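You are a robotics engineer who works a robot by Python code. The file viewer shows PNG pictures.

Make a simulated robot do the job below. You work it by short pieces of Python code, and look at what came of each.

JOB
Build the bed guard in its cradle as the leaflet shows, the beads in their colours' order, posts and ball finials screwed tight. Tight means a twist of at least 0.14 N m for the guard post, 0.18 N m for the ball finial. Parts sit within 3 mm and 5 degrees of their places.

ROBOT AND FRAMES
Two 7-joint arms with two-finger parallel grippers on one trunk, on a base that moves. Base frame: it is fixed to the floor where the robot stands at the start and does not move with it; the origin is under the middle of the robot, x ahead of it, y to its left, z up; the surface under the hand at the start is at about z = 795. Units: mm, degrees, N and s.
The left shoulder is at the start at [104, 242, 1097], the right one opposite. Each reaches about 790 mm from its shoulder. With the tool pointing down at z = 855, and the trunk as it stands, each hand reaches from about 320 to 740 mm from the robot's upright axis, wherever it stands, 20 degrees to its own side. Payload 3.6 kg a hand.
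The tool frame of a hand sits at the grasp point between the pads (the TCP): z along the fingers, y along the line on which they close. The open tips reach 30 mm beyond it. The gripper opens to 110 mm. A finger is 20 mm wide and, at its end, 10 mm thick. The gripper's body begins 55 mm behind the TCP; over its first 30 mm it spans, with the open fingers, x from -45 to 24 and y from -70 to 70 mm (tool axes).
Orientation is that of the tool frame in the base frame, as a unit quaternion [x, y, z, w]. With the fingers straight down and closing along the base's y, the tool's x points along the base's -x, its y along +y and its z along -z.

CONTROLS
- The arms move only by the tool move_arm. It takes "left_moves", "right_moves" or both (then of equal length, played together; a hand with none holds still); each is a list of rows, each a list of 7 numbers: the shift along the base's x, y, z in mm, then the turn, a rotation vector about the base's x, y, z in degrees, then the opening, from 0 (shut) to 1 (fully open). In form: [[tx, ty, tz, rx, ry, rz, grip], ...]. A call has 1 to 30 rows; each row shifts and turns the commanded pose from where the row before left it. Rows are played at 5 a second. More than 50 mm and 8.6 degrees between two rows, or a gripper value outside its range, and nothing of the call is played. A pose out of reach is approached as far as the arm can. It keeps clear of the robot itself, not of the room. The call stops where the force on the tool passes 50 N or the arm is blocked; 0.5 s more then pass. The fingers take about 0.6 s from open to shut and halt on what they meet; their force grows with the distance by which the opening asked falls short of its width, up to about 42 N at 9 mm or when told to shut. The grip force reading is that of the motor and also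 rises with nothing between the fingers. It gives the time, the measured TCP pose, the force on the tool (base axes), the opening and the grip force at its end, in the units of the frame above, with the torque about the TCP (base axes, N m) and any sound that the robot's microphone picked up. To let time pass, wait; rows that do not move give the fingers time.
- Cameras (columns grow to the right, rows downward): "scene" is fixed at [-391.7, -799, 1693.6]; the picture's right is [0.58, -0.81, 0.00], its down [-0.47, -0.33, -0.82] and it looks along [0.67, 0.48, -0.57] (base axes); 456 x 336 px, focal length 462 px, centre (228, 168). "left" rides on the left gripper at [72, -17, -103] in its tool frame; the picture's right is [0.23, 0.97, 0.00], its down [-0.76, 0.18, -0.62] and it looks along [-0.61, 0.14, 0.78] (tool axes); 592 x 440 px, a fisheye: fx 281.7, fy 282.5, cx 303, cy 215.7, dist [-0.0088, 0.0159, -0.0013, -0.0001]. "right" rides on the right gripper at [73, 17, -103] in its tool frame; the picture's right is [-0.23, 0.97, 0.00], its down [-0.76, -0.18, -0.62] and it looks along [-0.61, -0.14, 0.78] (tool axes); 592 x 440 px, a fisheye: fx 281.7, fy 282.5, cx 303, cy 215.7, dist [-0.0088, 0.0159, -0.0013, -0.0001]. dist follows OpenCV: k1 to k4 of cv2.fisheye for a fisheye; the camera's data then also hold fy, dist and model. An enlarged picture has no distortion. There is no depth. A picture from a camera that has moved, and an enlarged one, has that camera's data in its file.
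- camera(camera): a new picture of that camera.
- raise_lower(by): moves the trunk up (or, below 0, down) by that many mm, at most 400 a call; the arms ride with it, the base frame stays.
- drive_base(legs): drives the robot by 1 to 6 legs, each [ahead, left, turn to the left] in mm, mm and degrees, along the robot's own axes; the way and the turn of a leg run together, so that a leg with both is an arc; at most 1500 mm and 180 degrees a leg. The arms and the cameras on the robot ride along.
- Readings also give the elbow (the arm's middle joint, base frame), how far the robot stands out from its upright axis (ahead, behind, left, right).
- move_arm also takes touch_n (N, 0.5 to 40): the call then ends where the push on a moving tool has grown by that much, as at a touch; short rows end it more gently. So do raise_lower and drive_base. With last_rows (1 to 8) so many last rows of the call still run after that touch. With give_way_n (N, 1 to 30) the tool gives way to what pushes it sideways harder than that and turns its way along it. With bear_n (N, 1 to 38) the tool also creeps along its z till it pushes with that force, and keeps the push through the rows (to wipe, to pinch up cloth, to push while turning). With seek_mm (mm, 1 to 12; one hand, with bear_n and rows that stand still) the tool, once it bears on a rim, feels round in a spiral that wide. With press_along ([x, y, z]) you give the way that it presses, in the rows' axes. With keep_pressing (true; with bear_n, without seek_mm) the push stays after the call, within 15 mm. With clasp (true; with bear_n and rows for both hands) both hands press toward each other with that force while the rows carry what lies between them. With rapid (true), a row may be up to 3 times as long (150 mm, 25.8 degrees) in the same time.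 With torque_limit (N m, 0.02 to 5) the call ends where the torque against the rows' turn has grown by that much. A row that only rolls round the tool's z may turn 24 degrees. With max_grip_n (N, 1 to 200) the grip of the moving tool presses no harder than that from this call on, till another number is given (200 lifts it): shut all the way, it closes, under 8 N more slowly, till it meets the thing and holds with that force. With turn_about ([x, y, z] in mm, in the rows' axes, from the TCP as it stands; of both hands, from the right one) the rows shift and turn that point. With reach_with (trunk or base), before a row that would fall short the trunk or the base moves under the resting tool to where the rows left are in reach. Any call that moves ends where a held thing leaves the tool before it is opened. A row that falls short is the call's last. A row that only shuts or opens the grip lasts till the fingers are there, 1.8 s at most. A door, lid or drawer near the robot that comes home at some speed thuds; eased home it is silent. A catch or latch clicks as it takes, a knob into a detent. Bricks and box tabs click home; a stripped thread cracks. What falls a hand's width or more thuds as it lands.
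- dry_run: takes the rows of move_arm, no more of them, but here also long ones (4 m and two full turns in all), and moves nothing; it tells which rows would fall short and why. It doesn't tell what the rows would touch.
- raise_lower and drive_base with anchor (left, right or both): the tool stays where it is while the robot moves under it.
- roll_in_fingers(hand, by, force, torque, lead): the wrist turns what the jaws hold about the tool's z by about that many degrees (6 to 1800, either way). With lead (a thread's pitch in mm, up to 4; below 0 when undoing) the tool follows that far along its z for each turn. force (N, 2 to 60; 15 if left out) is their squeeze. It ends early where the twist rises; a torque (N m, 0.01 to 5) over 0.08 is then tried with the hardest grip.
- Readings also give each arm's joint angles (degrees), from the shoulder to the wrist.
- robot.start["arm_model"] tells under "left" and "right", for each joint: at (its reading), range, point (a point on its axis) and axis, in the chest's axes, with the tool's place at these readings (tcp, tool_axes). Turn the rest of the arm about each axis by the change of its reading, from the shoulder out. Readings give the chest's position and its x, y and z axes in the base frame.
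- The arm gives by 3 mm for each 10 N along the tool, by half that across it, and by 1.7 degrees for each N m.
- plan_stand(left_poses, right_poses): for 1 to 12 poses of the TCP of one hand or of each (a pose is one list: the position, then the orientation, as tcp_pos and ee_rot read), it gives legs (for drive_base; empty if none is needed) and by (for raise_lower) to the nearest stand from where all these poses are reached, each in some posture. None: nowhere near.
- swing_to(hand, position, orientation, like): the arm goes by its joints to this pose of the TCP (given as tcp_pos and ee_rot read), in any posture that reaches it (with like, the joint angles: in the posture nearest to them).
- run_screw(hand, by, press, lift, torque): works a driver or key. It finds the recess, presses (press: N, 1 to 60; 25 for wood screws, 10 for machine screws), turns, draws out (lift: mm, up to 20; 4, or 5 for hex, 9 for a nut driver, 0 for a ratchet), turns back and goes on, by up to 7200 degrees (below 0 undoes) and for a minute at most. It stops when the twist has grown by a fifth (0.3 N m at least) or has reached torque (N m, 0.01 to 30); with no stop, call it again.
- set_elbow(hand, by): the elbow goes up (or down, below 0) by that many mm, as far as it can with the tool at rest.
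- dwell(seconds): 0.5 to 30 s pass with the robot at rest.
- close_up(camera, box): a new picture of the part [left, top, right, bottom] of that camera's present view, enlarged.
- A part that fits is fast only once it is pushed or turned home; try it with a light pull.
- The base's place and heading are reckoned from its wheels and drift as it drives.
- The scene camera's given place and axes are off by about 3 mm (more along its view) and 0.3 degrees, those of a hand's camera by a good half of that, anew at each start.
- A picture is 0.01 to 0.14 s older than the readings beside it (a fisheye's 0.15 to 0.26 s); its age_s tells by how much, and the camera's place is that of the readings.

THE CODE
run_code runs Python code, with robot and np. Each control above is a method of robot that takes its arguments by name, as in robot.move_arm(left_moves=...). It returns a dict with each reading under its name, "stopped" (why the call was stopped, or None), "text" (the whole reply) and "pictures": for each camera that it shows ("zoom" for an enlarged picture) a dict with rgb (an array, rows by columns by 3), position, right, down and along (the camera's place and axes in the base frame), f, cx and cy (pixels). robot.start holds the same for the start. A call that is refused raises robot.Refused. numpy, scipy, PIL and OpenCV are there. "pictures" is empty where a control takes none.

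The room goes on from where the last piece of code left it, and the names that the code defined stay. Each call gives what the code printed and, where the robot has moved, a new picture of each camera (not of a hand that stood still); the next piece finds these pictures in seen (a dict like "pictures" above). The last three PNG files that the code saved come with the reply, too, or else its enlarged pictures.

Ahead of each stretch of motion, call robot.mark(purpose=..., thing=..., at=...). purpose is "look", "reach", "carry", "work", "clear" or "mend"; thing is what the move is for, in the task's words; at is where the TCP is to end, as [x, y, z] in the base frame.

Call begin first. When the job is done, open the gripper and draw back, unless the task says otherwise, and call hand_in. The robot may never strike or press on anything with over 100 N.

Request:
begin()

```text
The code runs in /workdir/runs/start0.
time_s: 0.0
left_tcp_pos: [378.9, 161.5, 1089.3]
left_ee_rot: [-0.001, 1.0, 0.0, -0.001]
left_ft_force: [-0.2, -0.6, -0.6]
left_torque: [-0.01, -0.03, 0.01]
left_gripper_width: 109.7
left_finger_force: 0.1
left_joint angles: [141.8, 43.9, -95.3, 122.6, 162.5, -114.4, 116.3]
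left_elbow: [296.7, 437.2, 1247.5]
right_tcp_pos: [376.0, -166.6, 1071.5]
right_ee_rot: [0.0, 1.0, 0.0, -0.001]
right_ft_force: [0.1, 0.2, 0.3]
right_torque: [0.03, 0.01, -0.02]
right_gripper_width: 110.2
right_finger_force: 0.1
right_joint angles: [127.7, 45.6, -82.0, 125.6, -104.5, 124.2, -139.6]
right_elbow: [320.3, -445.5, 1197.9]
trunk travel left (down, up): [-215.0, 548.0]
robot x, y, heading: [3.0, -0.9, 0.0]
stands out: [436.0, 270.0, 501.0, 510.0]
chest position: [84.5, 0.1, 1101.5]
chest axes: [[0.9721, 0.0, -0.2347], [0.0, 1.0, 0.0], [0.2347, 0.0, 0.9721]]
at 0 s; pictures: scene, right, left
```

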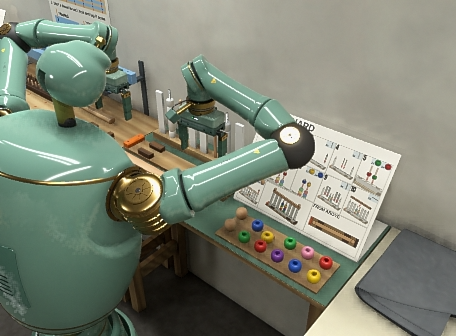

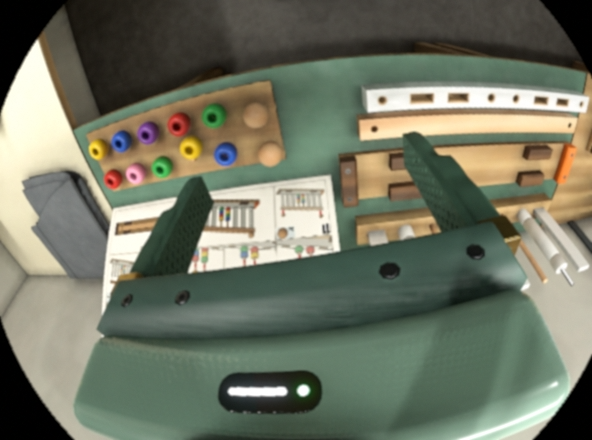

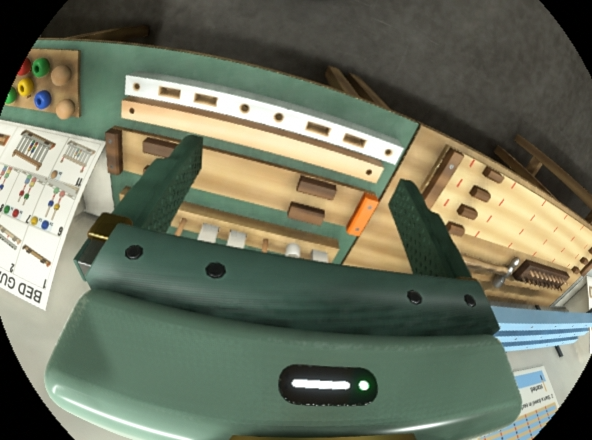

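```python
from PIL import Image
import cv2
print(robot.start.keys())
for k,v in robot.start['pictures'].items():
    print(k,{a:b for a,b in v.items() if a!='rgb'})
z=robot.close_up(camera='scene',box=[235,110,405,265])
print(z.keys())
print({a:b for a,b in z['pictures']['zoom'].items() if a!='rgb'}, z['pictures']['zoom']['rgb'].shape)
z=robot.close_up(camera='scene',box=[100,70,260,190])
z=robot.close_up(camera='scene',box=[205,195,355,305])
print(robot.start['arm_model'])
```

```text
dict_keys(['stopped', 'text', 'time_s', 'left_tcp_pos', 'left_ee_rot', 'left_ft_force', 'left_torque', 'left_gripper_width', 'left_finger_force', 'left_joint angles', 'left_elbow', 'right_tcp_pos', 'right_ee_rot', 'right_ft_force', 'right_torque', 'right_gripper_width', 'right_finger_force', 'right_joint angles', 'right_elbow', 'trunk travel left (down, up)', 'robot x, y, heading', 'stands out', 'chest position', 'chest axes', 'pictures', 'arm_model'])
scene {'position': array([-391.7, -799. , 1693.6]), 'right': array([ 0.5805, -0.8143,  0.    ]), 'down': array([-0.4652, -0.3316, -0.8207]), 'along': array([ 0.6683,  0.4764, -0.5713]), 'f': 461.6, 'cx': 228.0, 'cy': 168.0, 'age_s': 0.081}
right {'position': array([ 305.4, -150.9, 1176.2]), 'right': array([2.283e-01, 9.735e-01, 2.000e-04]), 'down': array([ 0.7622, -0.1788,  0.6221]), 'along': array([ 0.6057, -0.142 , -0.7829]), 'f': 281.7, 'cx': 303.0, 'cy': 215.7, 'fy': 282.5, 'dist': array([-0.0088,  0.0159, -0.0013, -0.0001]), 'model': 'fisheye', 'age_s': 0.236}
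left {'position': array([ 306.7,  143.9, 1194.6]), 'right': array([-0.2278,  0.9737, -0.0017]), 'down': array([0.7618, 0.1793, 0.6226]), 'along': array([ 0.6065,  0.1405, -0.7825]), 'f': 281.7, 'cx': 303.0, 'cy': 215.7, 'fy': 282.5, 'dist': array([-0.0088,  0.0159, -0.0013, -0.0001]), 'model': 'fisheye', 'age_s': 0.172}
dict_keys(['stopped', 'text', '2.17 times; it has an f, cx and cy of its own', 'pictures'])
{'position': array([-391.7, -799. , 1693.6]), 'right': array([ 0.5805, -0.8143,  0.    ]), 'down': array([-0.4652, -0.3316, -0.8207]), 'along': array([ 0.6683,  0.4764, -0.5713]), 'f': 1000.6, 'cx': 28.6, 'cy': 125.7, 'age_s': 0.081} (336, 456, 3)
{'left': {'at': [141.8, 43.95, -95.26, 122.63, 162.47, -114.41, 116.32], 'range': [[-66.0, 170.0], [-23.0, 147.0], [-147.0, 147.0], [2.0, 144.0], [-164.0, 164.0], [-164.0, 164.0], [-172.0, 172.0]], 'point': [[19.3, 173.7, 0.2], [19.3, 241.7, 0.2], [61.0, 306.7, 53.1], [172.7, 437.3, 190.9], [208.1, 353.0, 222.2], [243.4, 161.5, 242.7], [256.3, 161.5, 189.2]], 'axis': [[0.0, -1.0, 0.0], [-0.7862, 0.0, 0.618], [-0.4449, -0.694, -0.566], [0.7436, 0.066, -0.6654], [-0.1805, 0.978, -0.1047], [-0.8722, 0.3831, 0.3043], [-0.2344, -0.0002, 0.9721]], 'slides': [False, False, False, False, False, False, False], 'tcp': [288.0, 161.5, 58.0], 'tool_axes': [[-0.9721, -0.0009, -0.2344], [-0.0009, 1.0, 0.0], [0.2344, 0.0002, -0.9721]]}, 'right': {'at': [127.73, 45.57, -82.02, 125.62, -104.48, 124.25, -139.63], 'range': [[-66.0, 170.0], [-23.0, 147.0], [-147.0, 147.0], [2.0, 144.0], [-164.0, 164.0], [-164.0, 164.0], [-172.0, 172.0]], 'point': [[19.3, -173.7, 0.2], [19.3, -241.7, 0.2], [71.1, -308.5, 40.3], [205.8, -444.3, 149.7], [232.8, -359.2, 186.8], [245.1, -167.4, 224.3], [258.0, -167.4, 170.8]], 'axis': [[0.0, -1.0, 0.0], [0.6124, 0.0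, -0.7906], [0.5534, -0.7141, 0.4287], [-0.6848, -0.0972, 0.7222], [0.063, 0.9794, 0.1917], [-0.4288, 0.6592, -0.6178], [0.2339, -0.0002, -0.9723]], 'slides': [False, False, False, False, False, False, False], 'tcp': [289.6, -167.4, 39.6], 'tool_axes': [[-0.9723, -0.0008, -0.2339], [-0.0007, 1.0, -0.0004], [0.2339, -0.0002, -0.9723]]}}
at 0 s; pictures: 002_zoom.png, 003_zoom.png, 004_zoom.png
```

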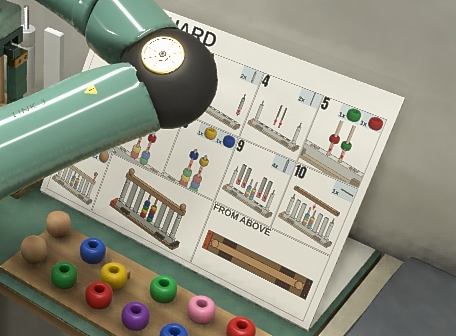

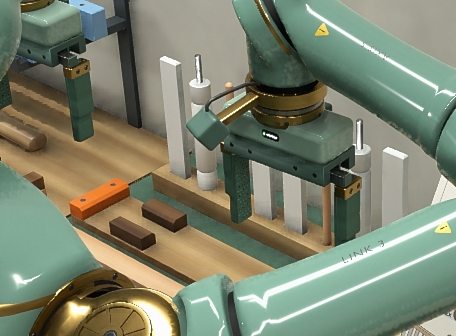

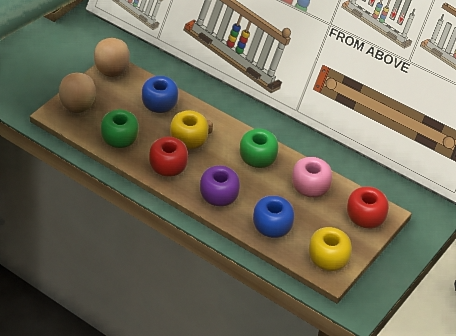

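```python
def zoom(cam,box,name=None,scale=1):
    z=robot.close_up(camera=cam,box=box)['pictures']['zoom']
    if name:
        im=Image.fromarray(z['rgb'])
        if scale!=1: im=im.resize((int(im.width*scale),int(im.height*scale)),Image.LANCZOS)
        im.save(name)
    return z
a=zoom('scene',[310,125,390,185],'a.png',2)
b=zoom('scene',[300,165,380,225],'b.png',2)
c=zoom('scene',[240,160,320,230],'c.png',2)
```

```text
at 0 s; pictures: a.png, b.png, c.png
```

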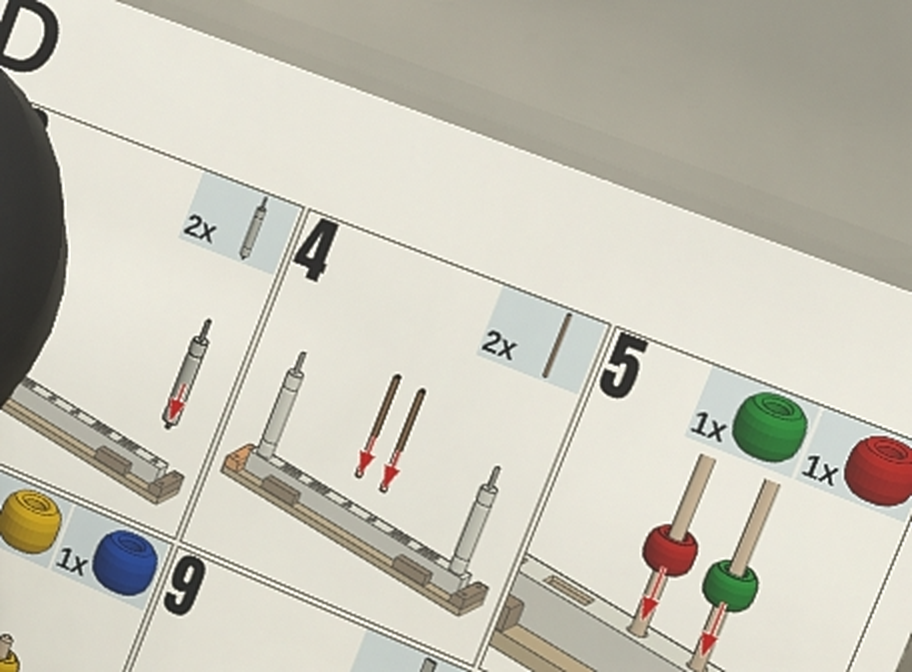

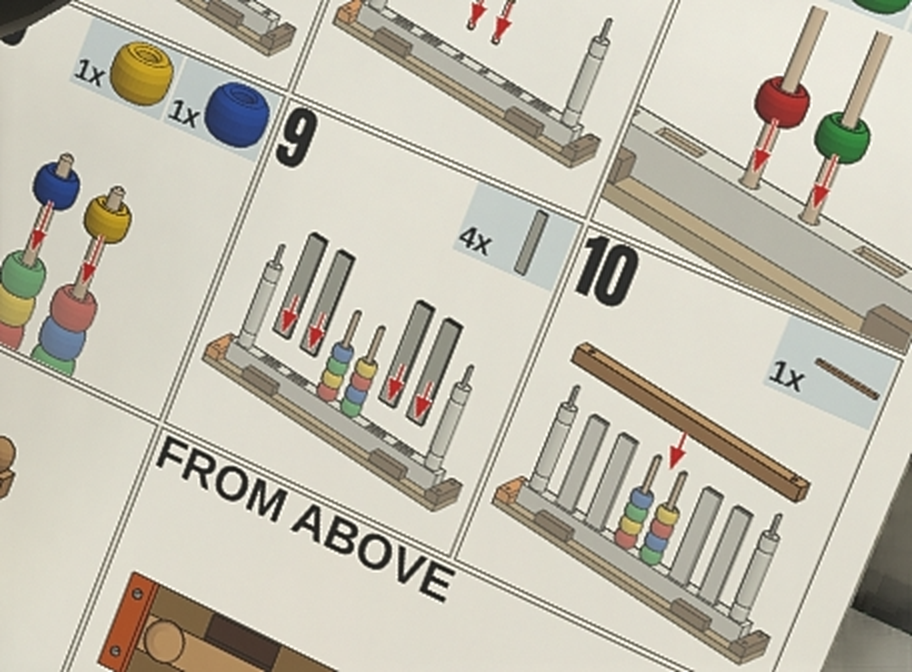

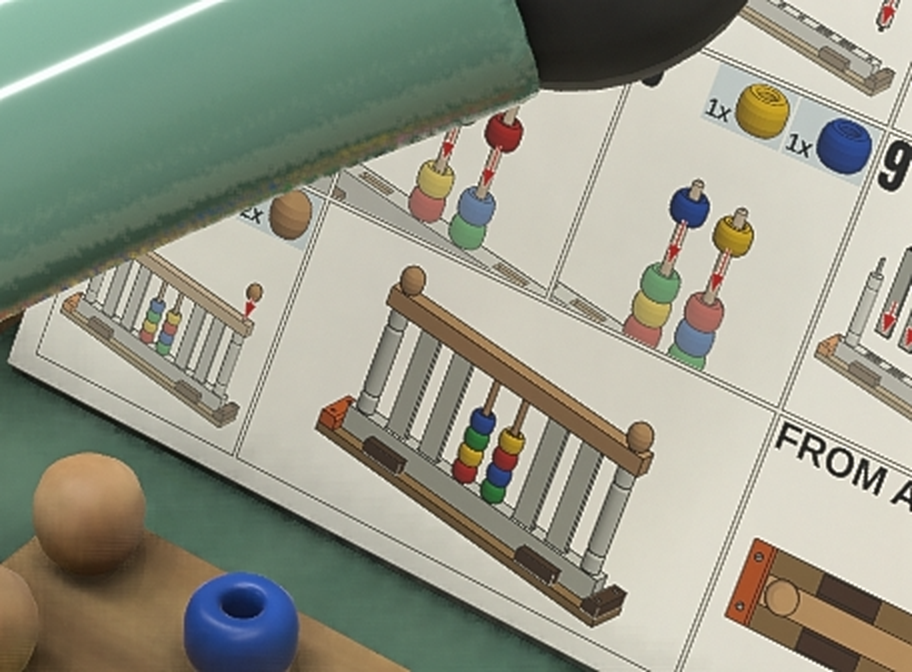

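```python
a=zoom('right',[100,160,350,290],'a.png',2)
b=zoom('right',[330,60,590,290],'b.png',2)
c=zoom('left',[90,50,430,290],'c.png',2)
print({k:v for k,v in a.items() if k!='rgb'},a['rgb'].shape)
```

```text
{'position': array([ 305.4, -150.9, 1176.2]), 'right': array([2.283e-01, 9.735e-01, 2.000e-04]), 'down': array([ 0.7622, -0.1788,  0.6221]), 'along': array([ 0.6057, -0.142 , -0.7829]), 'f': 549.1, 'cx': 496.9, 'cy': 272.3, 'age_s': 0.236} (592, 592, 3)
at 0 s; pictures: a.png, b.png, c.png
```

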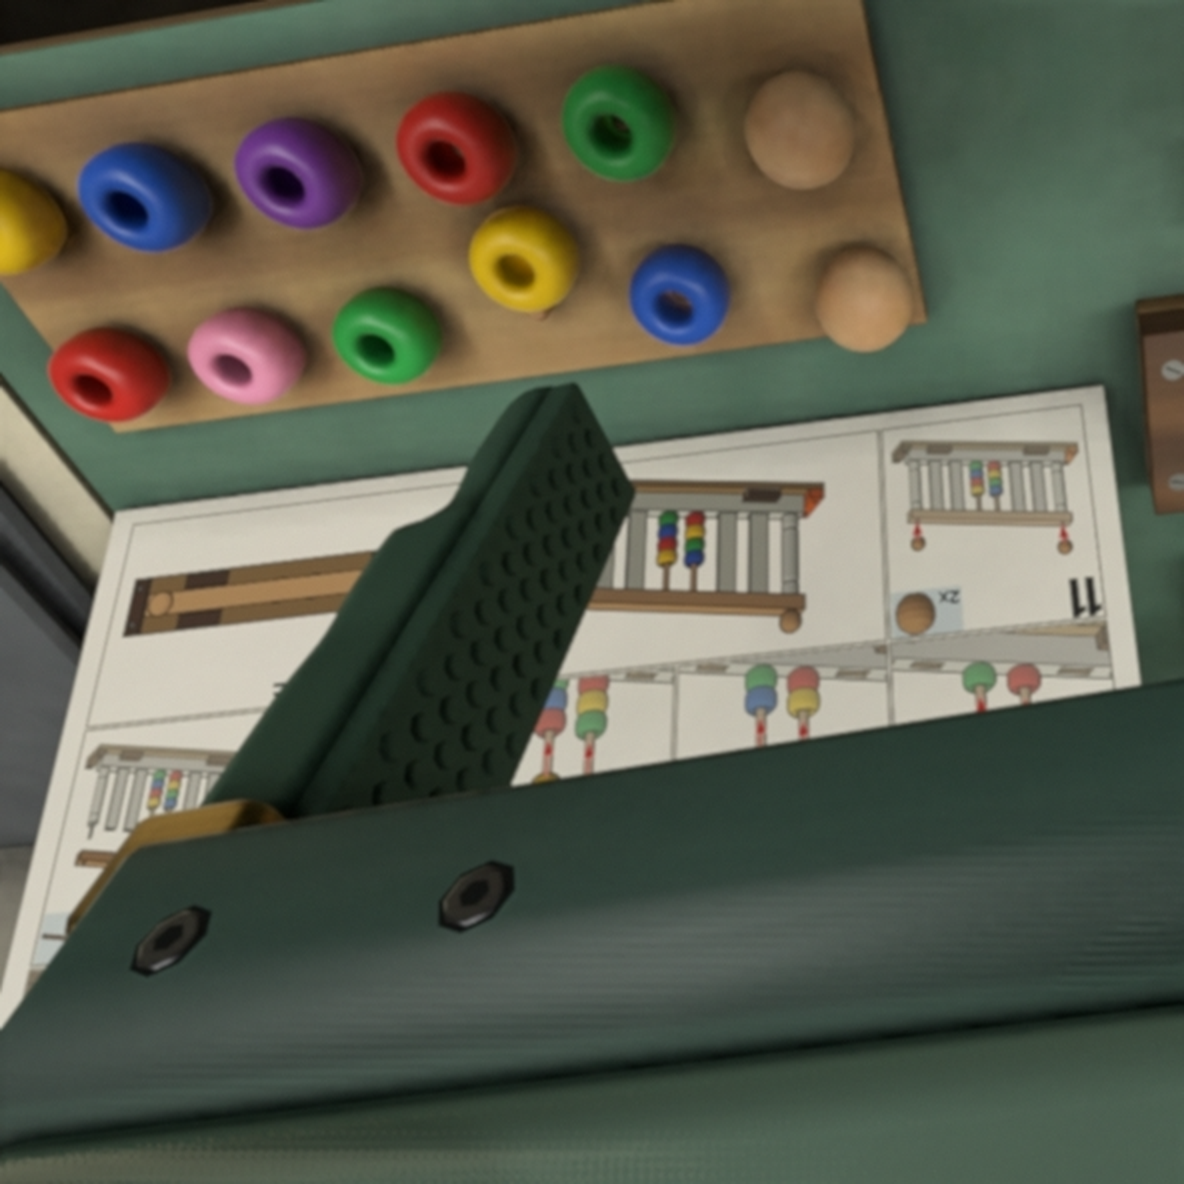

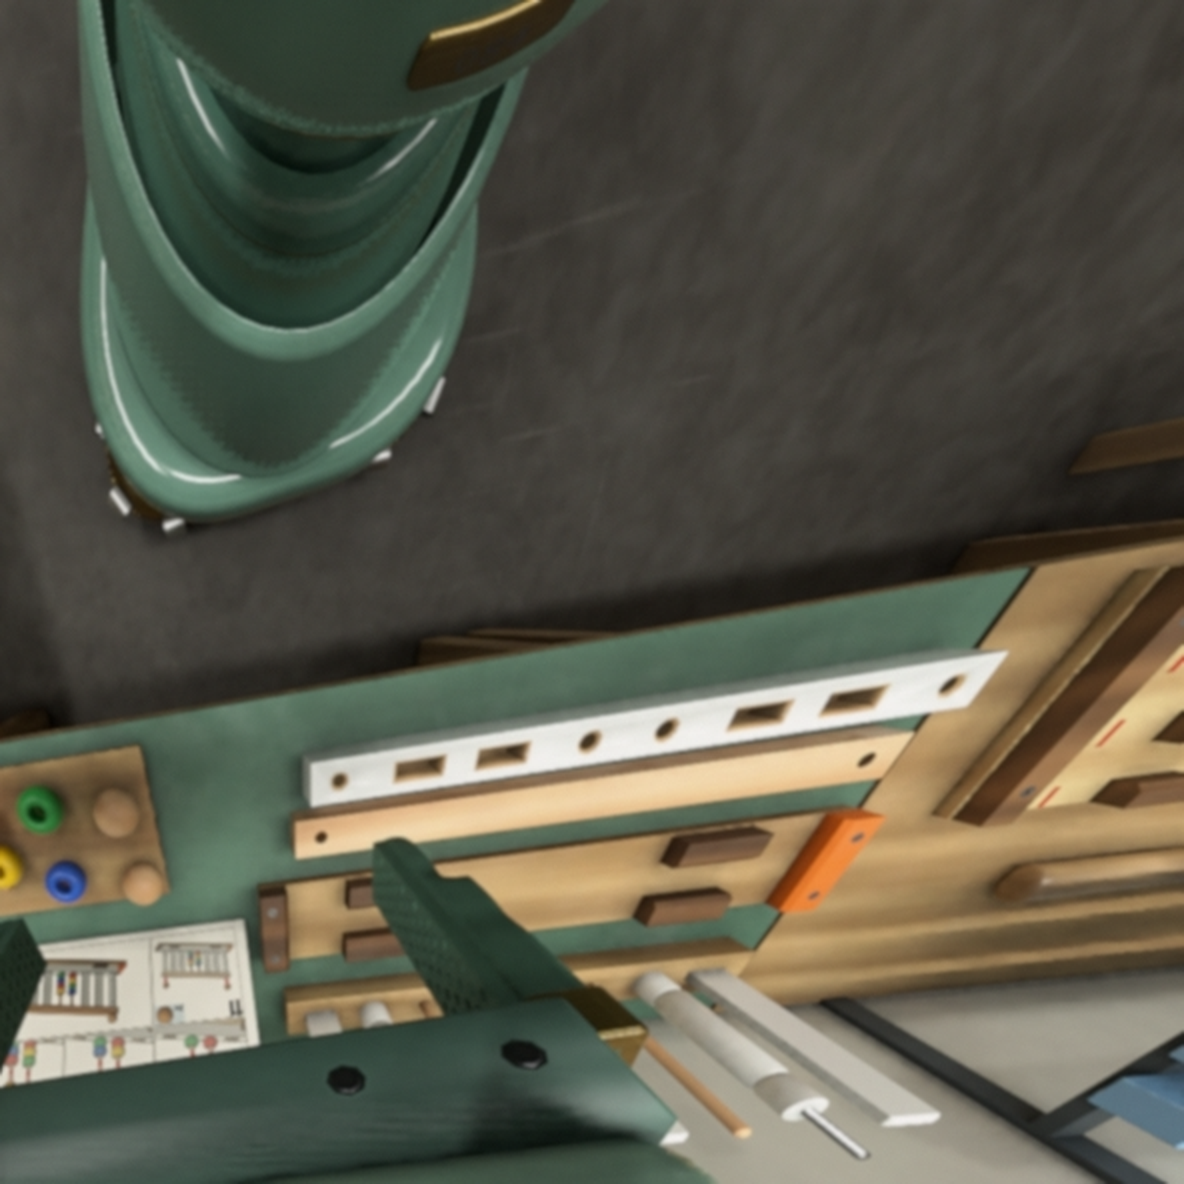

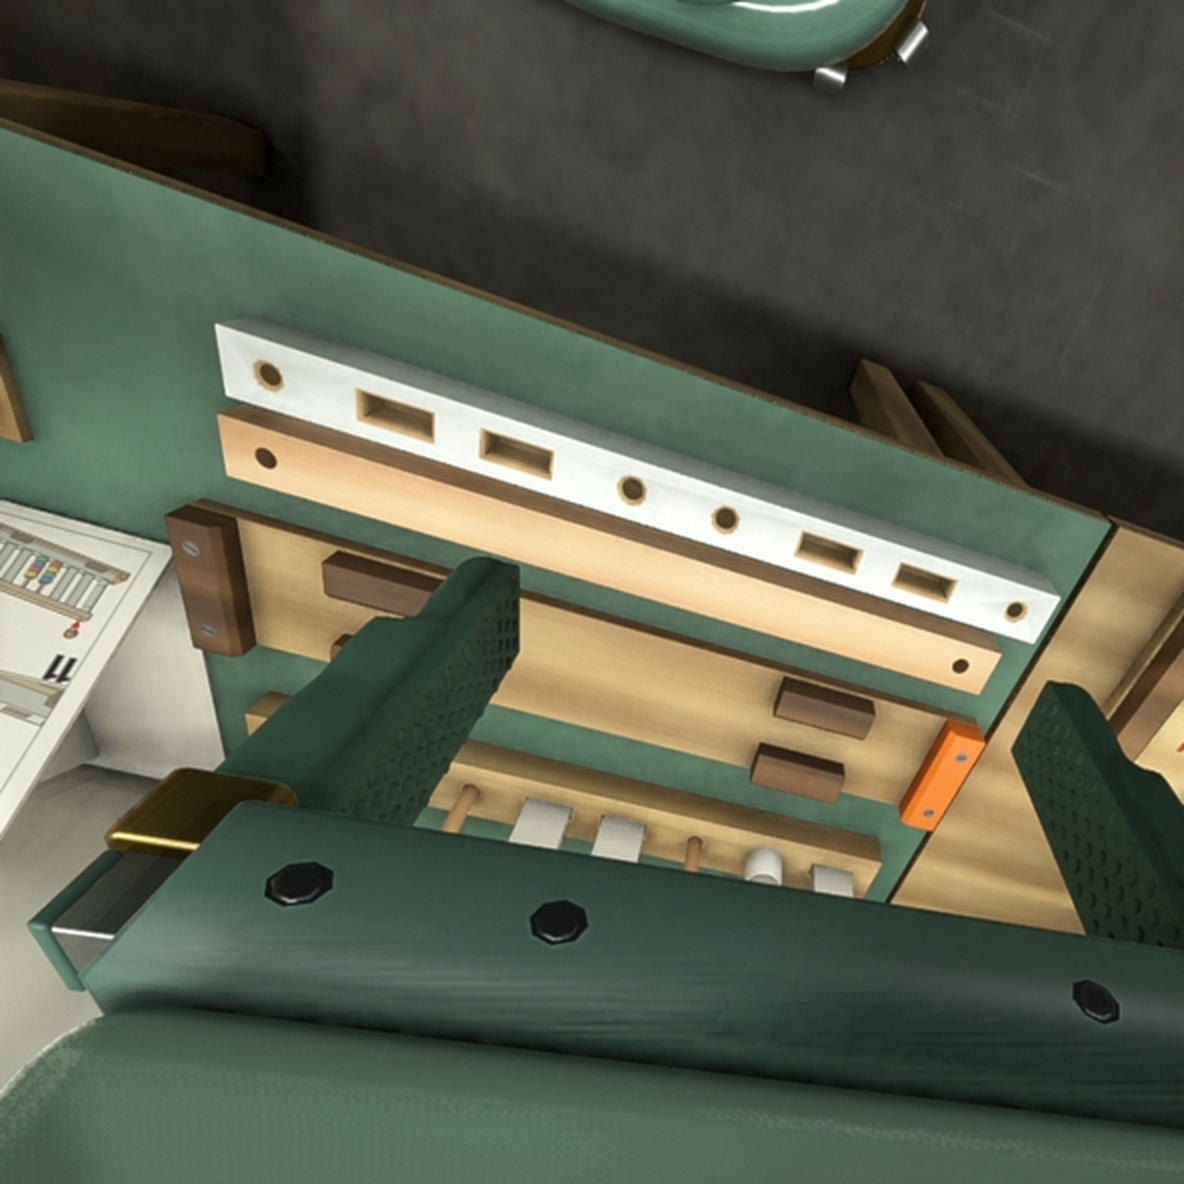

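```python
a=zoom('left',[0,190,90,310],'a.png',2)
b=zoom('left',[0,120,110,230],'b.png',2)
c=zoom('scene',[130,70,260,170],'c.png',2)
```

```text
at 0 s; pictures: a.png, b.png, c.png
```

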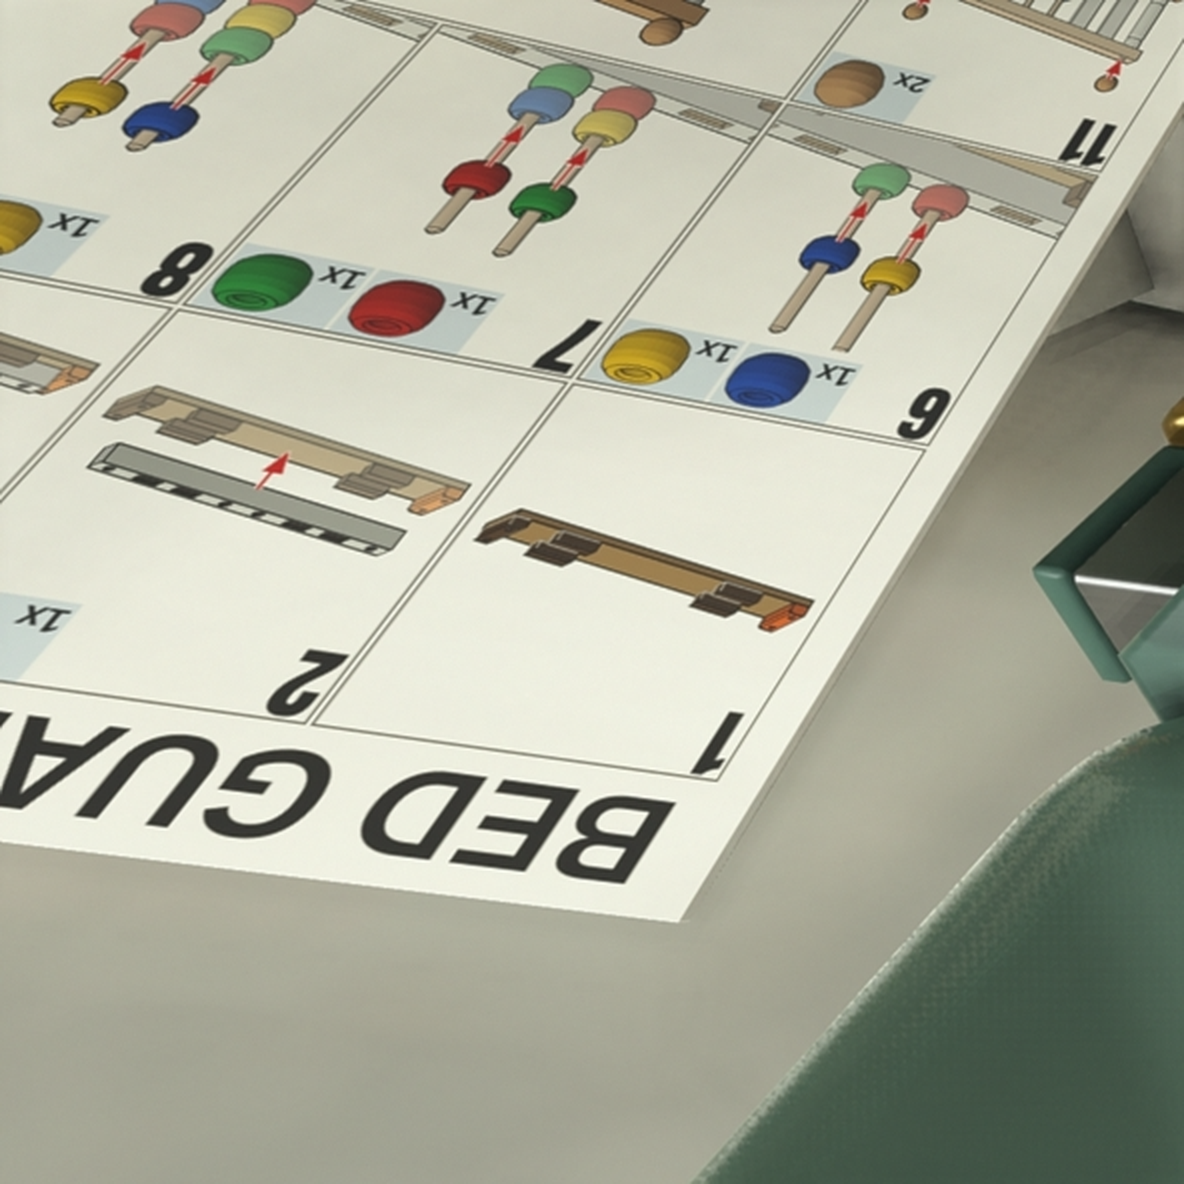

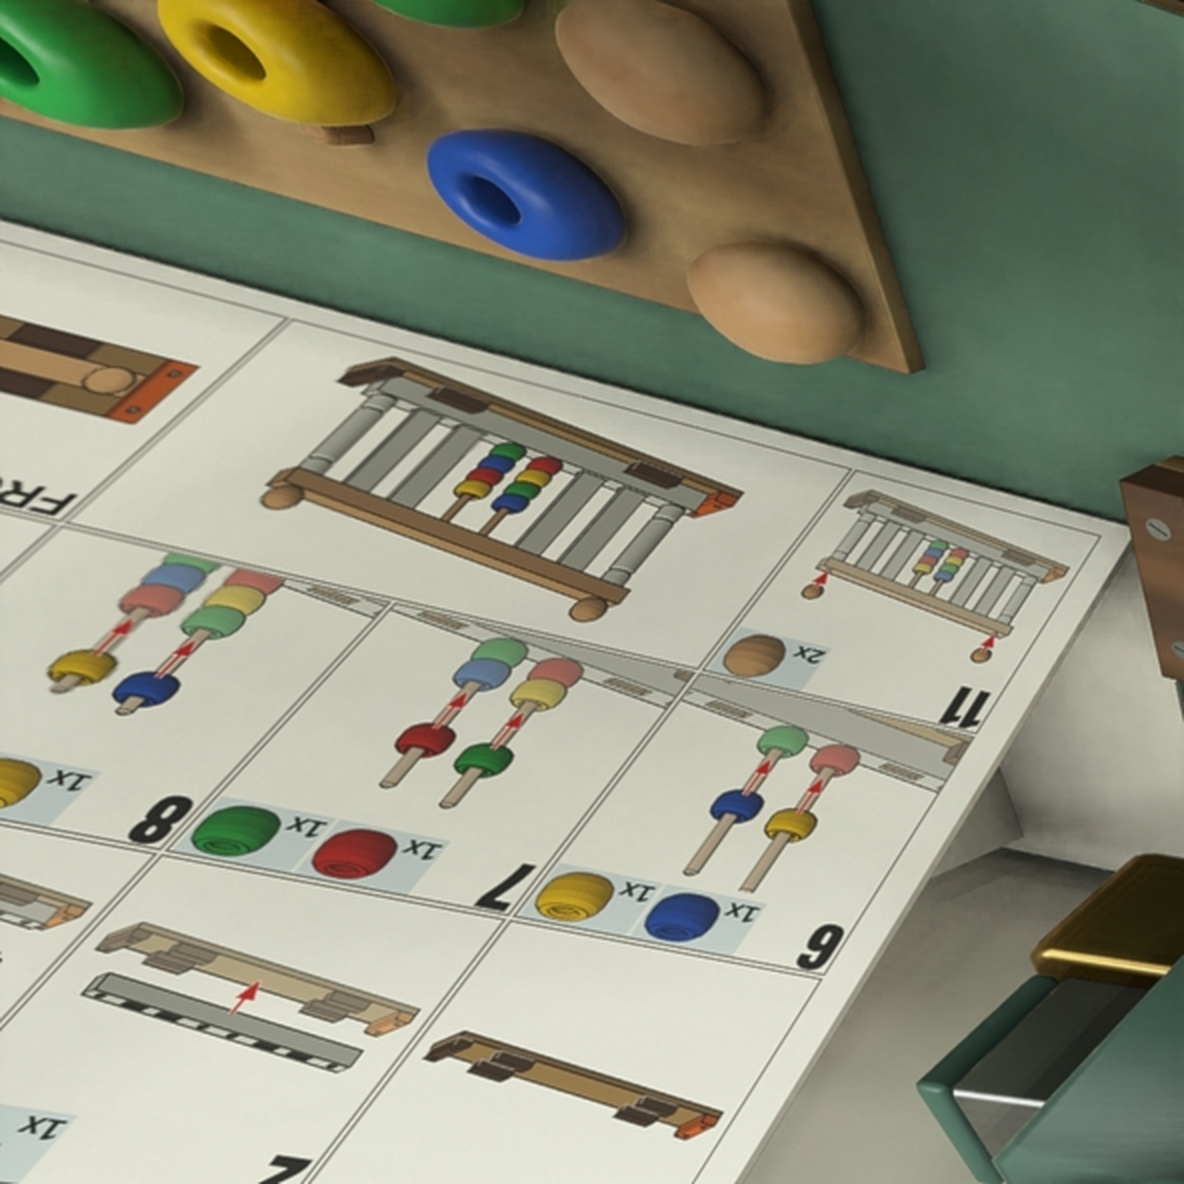

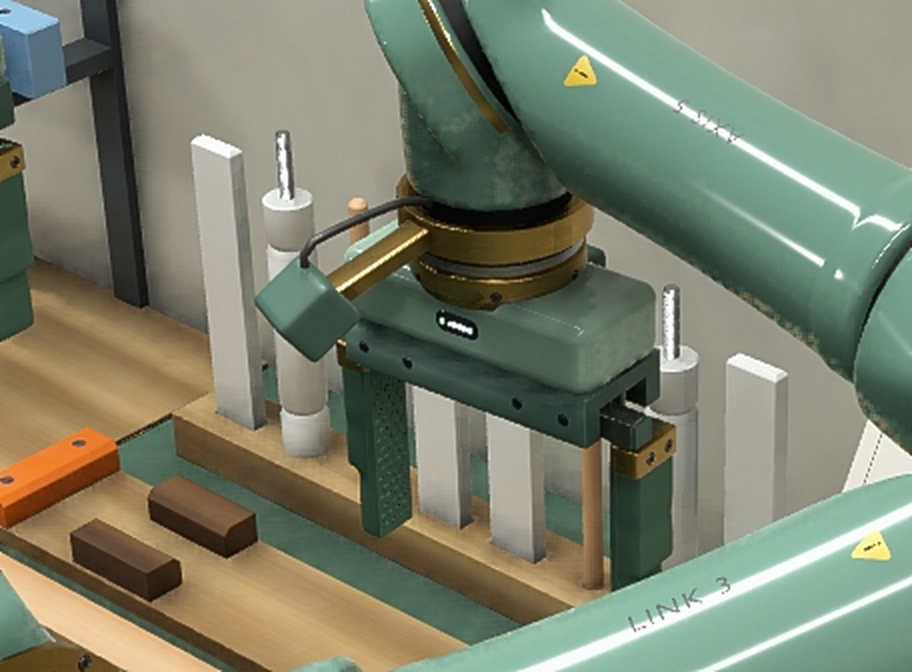

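```python
from scipy.spatial.transform import Rotation as Rot
from PIL import ImageDraw
def camR(p):
    R=np.array([p['right'],p['down'],p['along']],float)
    U,S,Vt=np.linalg.svd(R); return U@Vt
def proj(p,P):
    P=np.asarray(P,float); c=(P-p['position'])@camR(p).T
    if p.get('model')=='fisheye':
        r=np.hypot(c[...,0],c[...,1]); th=np.arctan2(r,c[...,2]); k=p['dist']
        td=th*(1+k[0]*th**2+k[1]*th**4+k[2]*th**6+k[3]*th**8); s=td/np.maximum(r,1e-9)
        return np.stack([p['f']*c[...,0]*s+p['cx'],p['fy']*c[...,1]*s+p['cy']],-1)
    return np.stack([p['f']*c[...,0]/c[...,2]+p['cx'],p['f']*c[...,1]/c[...,2]+p['cy']],-1)
def ray(p,u,v):
    if p.get('model')=='fisheye':
        x=(u-p['cx'])/p['f']; y=(v-p['cy'])/p['fy']; td=np.hypot(x,y); th=td; k=p['dist']
        for _ in range(20): th=td/(1+k[0]*th**2+k[1]*th**4+k[2]*th**6+k[3]*th**8)
        d=np.array([np.sin(th)*x/td,np.sin(th)*y/td,np.cos(th)])
    else: d=np.array([(u-p['cx'])/p['f'],(v-p['cy'])/p['f'],1.])
    d=d@camR(p); return d/np.linalg.norm(d)
def onz(p,u,v,z):
    d=ray(p,u,v); return p['position']+d*(z-p['position'][2])/d[2]
def onx(p,u,v,x):
    d=ray(p,u,v); return p['position']+d*(x-p['position'][0])/d[0]
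def tri(obs):
    A=np.zeros((3,3)); b=np.zeros(3)
    for p,u,v in obs:
        d=ray(p,u,v); M=np.eye(3)-np.outer(d,d); A+=M; b+=M@p['position']
    X=np.linalg.solve(A,b)
    res=[np.linalg.norm(np.cross(X-p['position'],ray(p,u,v))) for p,u,v in obs]
    return X,np.round(res,2)
def ortho(pics,z,xr,yr,s=2.0,grid=None):
    # picture: up = +x, left = +y
    if isinstance(pics,dict): pics=[pics]
    W=int((yr[1]-yr[0])*s); H=int((xr[1]-xr[0])*s)
    Y,X=np.meshgrid(yr[1]-(np.arange(W)+.5)/s, xr[1]-(np.arange(H)+.5)/s)
    P=np.stack([X,Y,np.full_like(X,z)],-1); out=np.zeros((H,W,3),np.uint8)
    for p in pics:
        uv=(proj(p,P)-0.5).astype(np.float32); h,w=p['rgb'].shape[:2]
        ok=(uv[...,0]>=0)&(uv[...,0]<=w-1)&(uv[...,1]>=0)&(uv[...,1]<=h-1)
        im=cv2.remap(np.ascontiguousarray(p['rgb']),uv[...,0],uv[...,1],cv2.INTER_CUBIC)
        out[ok]=im[ok]
    im=Image.fromarray(out)
    if grid:
        d=ImageDraw.Draw(im,'RGBA')
        for x in np.arange(np.ceil(xr[0]/grid)*grid,xr[1],grid):
            d.line([(0,(xr[1]-x)*s),(W,(xr[1]-x)*s)],fill=(255,0,255,70)); d.text((2,(xr[1]-x)*s),'%d'%x,fill=(255,255,0,255))
        for y in np.arange(np.ceil(yr[0]/grid)*grid,yr[1],grid):
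            d.line([((yr[1]-y)*s,0),((yr[1]-y)*s,H)],fill=(255,0,255,70)); d.text(((yr[1]-y)*s+2,2),'%d'%y,fill=(255,255,0,255))
    return im
S0=robot.start['pictures']
L1=zoom('left',[100,60,260,220]); L2=zoom('left',[250,90,410,250])
R1=zoom('right',[330,70,470,210]); R2=zoom('right',[460,70,590,200])
for p in (L1,L2,R1,R2): print(p['f'],p['cx'],p['cy'])
ortho([S0['left'],L1,L2],825,[300,640],[-250,260],2.4,20).save('a.png')
ortho([S0['right'],R2,R1],825,[300,640],[-250,260],2.4,20).save('b.png')
```

```text
690.9 698.2 556.3
932.1 190.3 471.1
899.1 -86.7 600.0
284.3 -17.9 609.5
at 0 s; pictures: a.png, b.png
```

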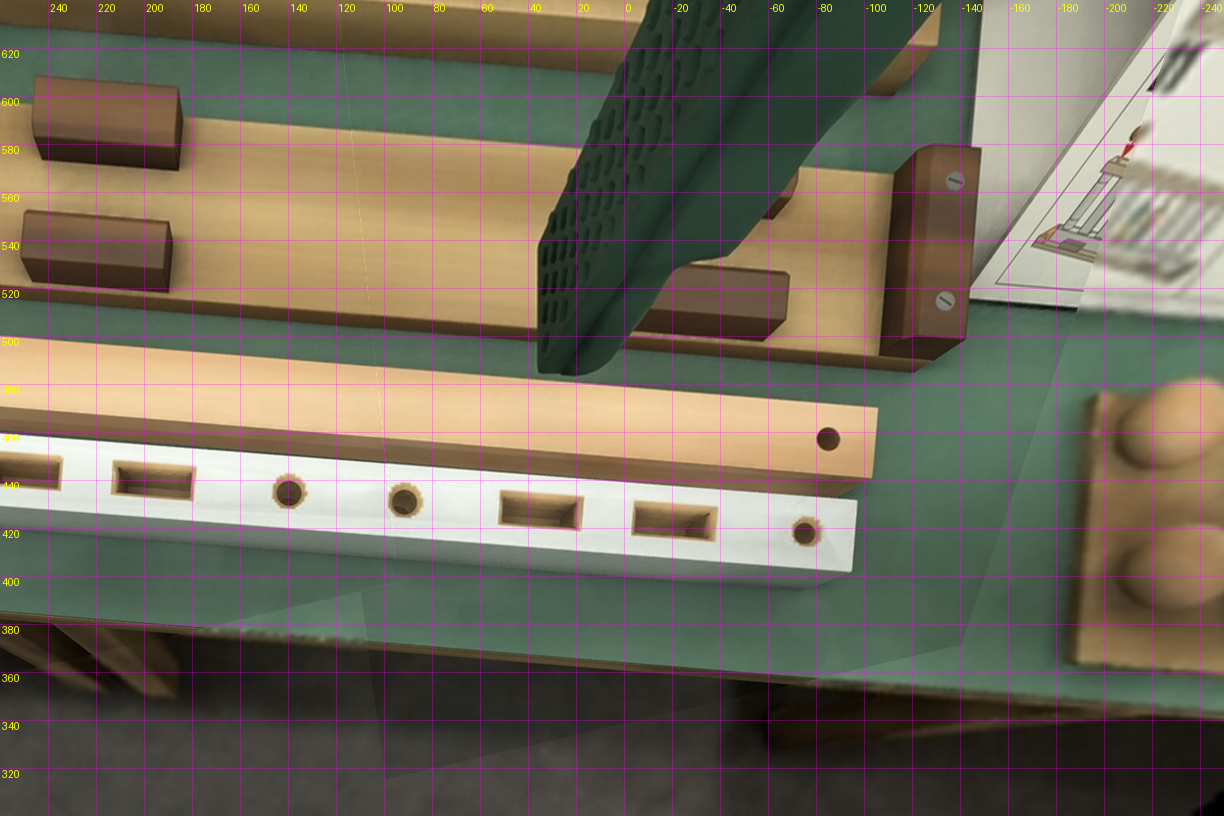

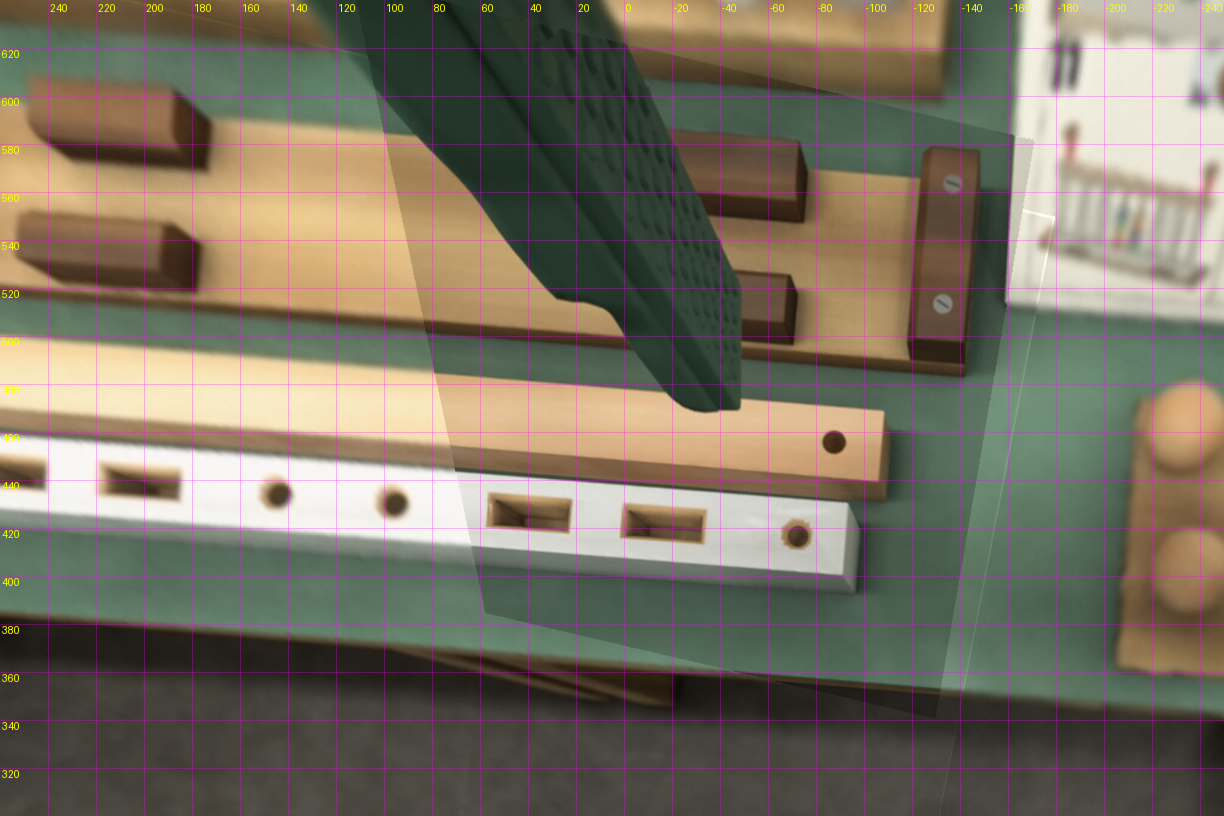

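```python
SIZE={'left':(592,440),'right':(592,440),'scene':(456,336)}
def full(cam):
    return robot.camera(camera=cam)['pictures'][cam]
def look(cam,P,half=50,base=None):
    p=base or full(cam); u,v=proj(p,P); w,h=SIZE[cam]
    hv=half if cam!='scene' else half*336/456
    u=min(max(u,half),w-half); v=min(max(v,hv),h-hv)
    return robot.close_up(camera=cam,box=[int(round(u-half)),int(round(v-hv)),int(round(u+half)),int(round(v+hv))])['pictures']['zoom']
def tiles(cam,z,xr,yr,step=60,half=45):
    p=full(cam); out=[p]; done=[]
    for x in np.arange(xr[0]+step/2,xr[1]+step/2,step):
        for y in np.arange(yr[0]+step/2,yr[1]+step/2,step):
            uv=proj(p,[x,y,z]); w,h=SIZE[cam]
            if not(0<uv[0]<w and 0<uv[1]<h): continue
            if any(np.abs(uv-d).max()<half*0.45 for d in done): continue
            done.append(uv); out.append(look(cam,[x,y,z],half,p))
    return out
TL=tiles('left',825,[380,700],[-160,380]); TR=tiles('right',825,[360,700],[-520,380])
print(len(TL),len(TR))
ortho(TL,830,[380,700],[-160,380],2.4,20).save('a.png')
ortho(TR,830,[380,700],[-160,380],2.4,20).save('b.png')
ortho(TR,825,[320,520],[-520,-180],3.5,20).save('c.png')
```

```text
54 80
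at 0 s; pictures: a.png, b.png, c.png
```

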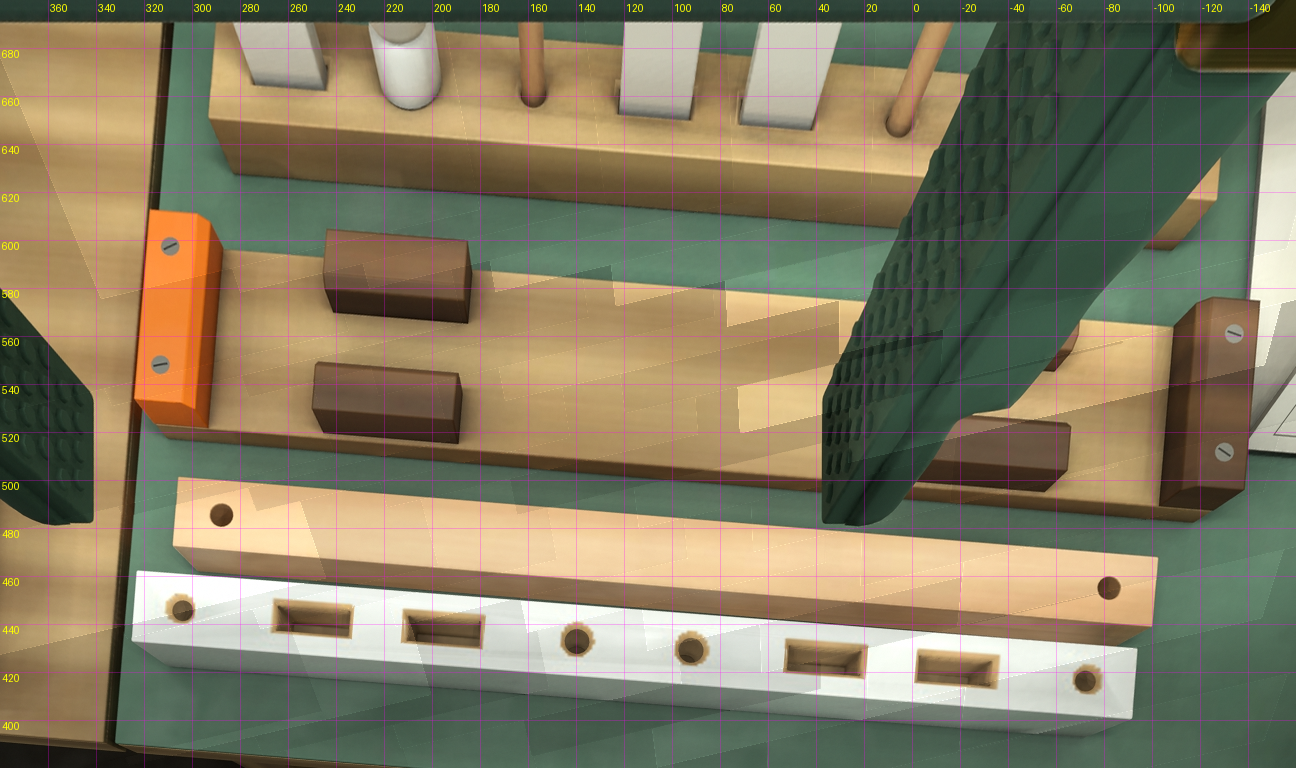

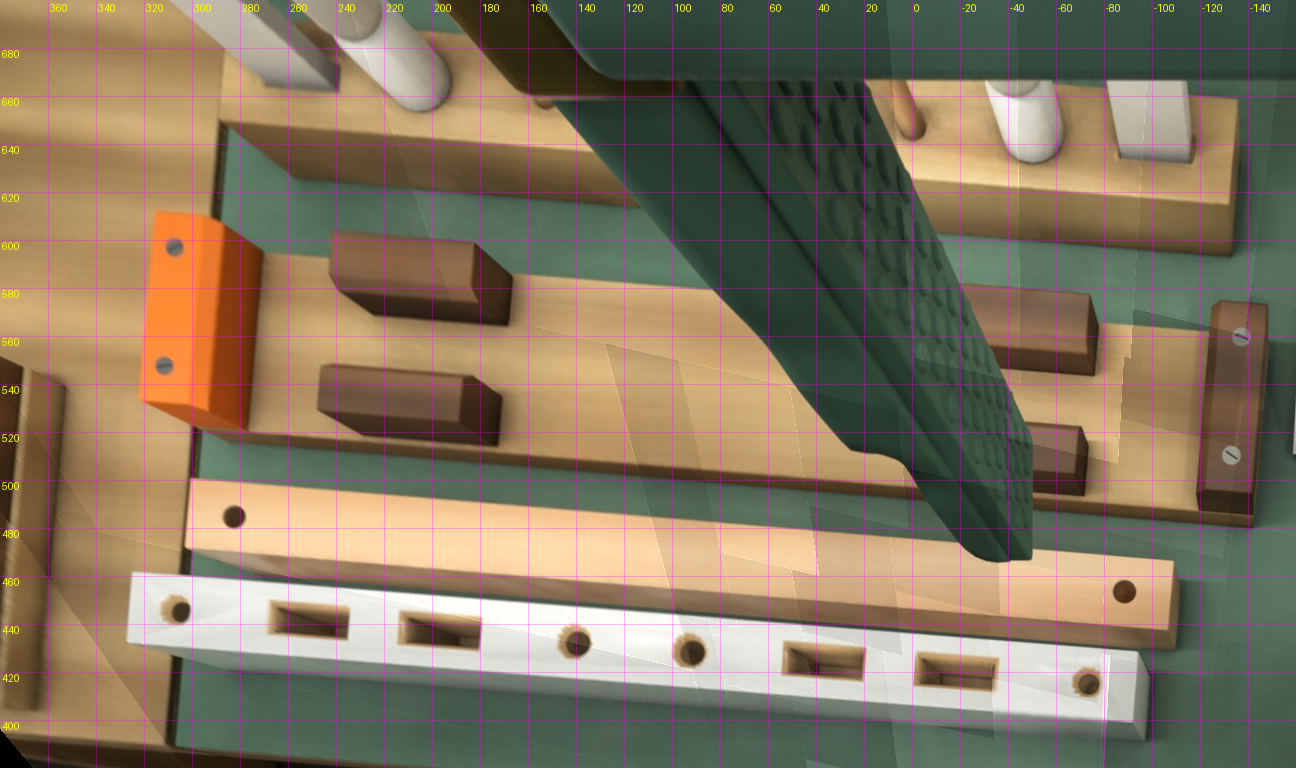

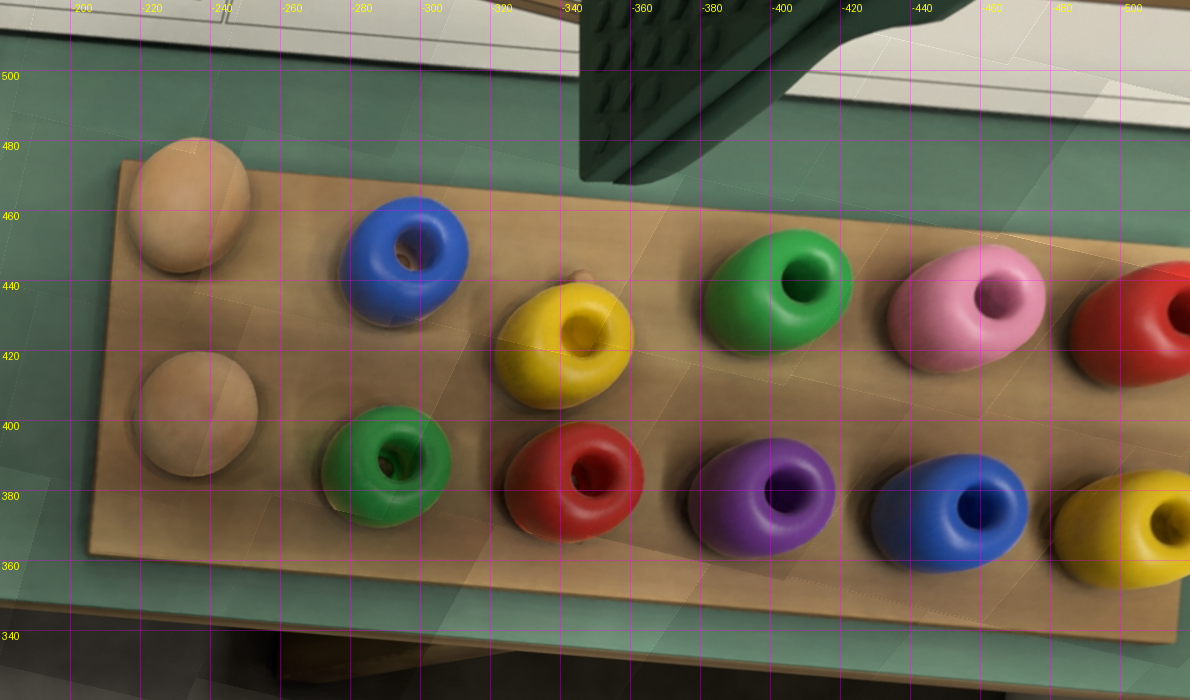

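```python
def crop(p,P,r=12,s=12):
    im=ortho(p,P[2],[P[0]-r,P[0]+r],[P[1]-r,P[1]+r],s)
    return im
def mosaic(ims,n,cross=True):
    w=max(i.width for i in ims); h=max(i.height for i in ims)
    M=Image.new('RGB',(w*n,h*((len(ims)+n-1)//n)))
    for k,i in enumerate(ims):
        i=i.copy()
        if cross:
            d=ImageDraw.Draw(i,'RGBA'); d.line([(i.width/2,0),(i.width/2,i.height)],fill=(255,0,255,120)); d.line([(0,i.height/2),(i.width,i.height/2)],fill=(255,0,255,120))
        M.paste(i,((k%n)*w,(k//n)*h))
    return M
F={'bpL':[446.5,305.5,831],'bpR':[416,-72.7,831],'brL':[433,140,831],'brR':[429,92.5,831],
   'tL':[489.5,291,821],'tR':[458,-87,821],'sO1':[599,310,827],'sO2':[549.5,314,827],'sB1':[562,-136,827],'sB2':[512.5,-132,827]}
Z0={}
for cam in ('left','right'):
    b=full(cam)
    for k,P in F.items(): Z0[cam,k]=look(cam,P,30,b)
mosaic([crop(Z0[c,k],F[k],12,10) for c in ('left','right') for k in F],5).save('a.png')
```

```text
at 0 s; pictures: a.png
```

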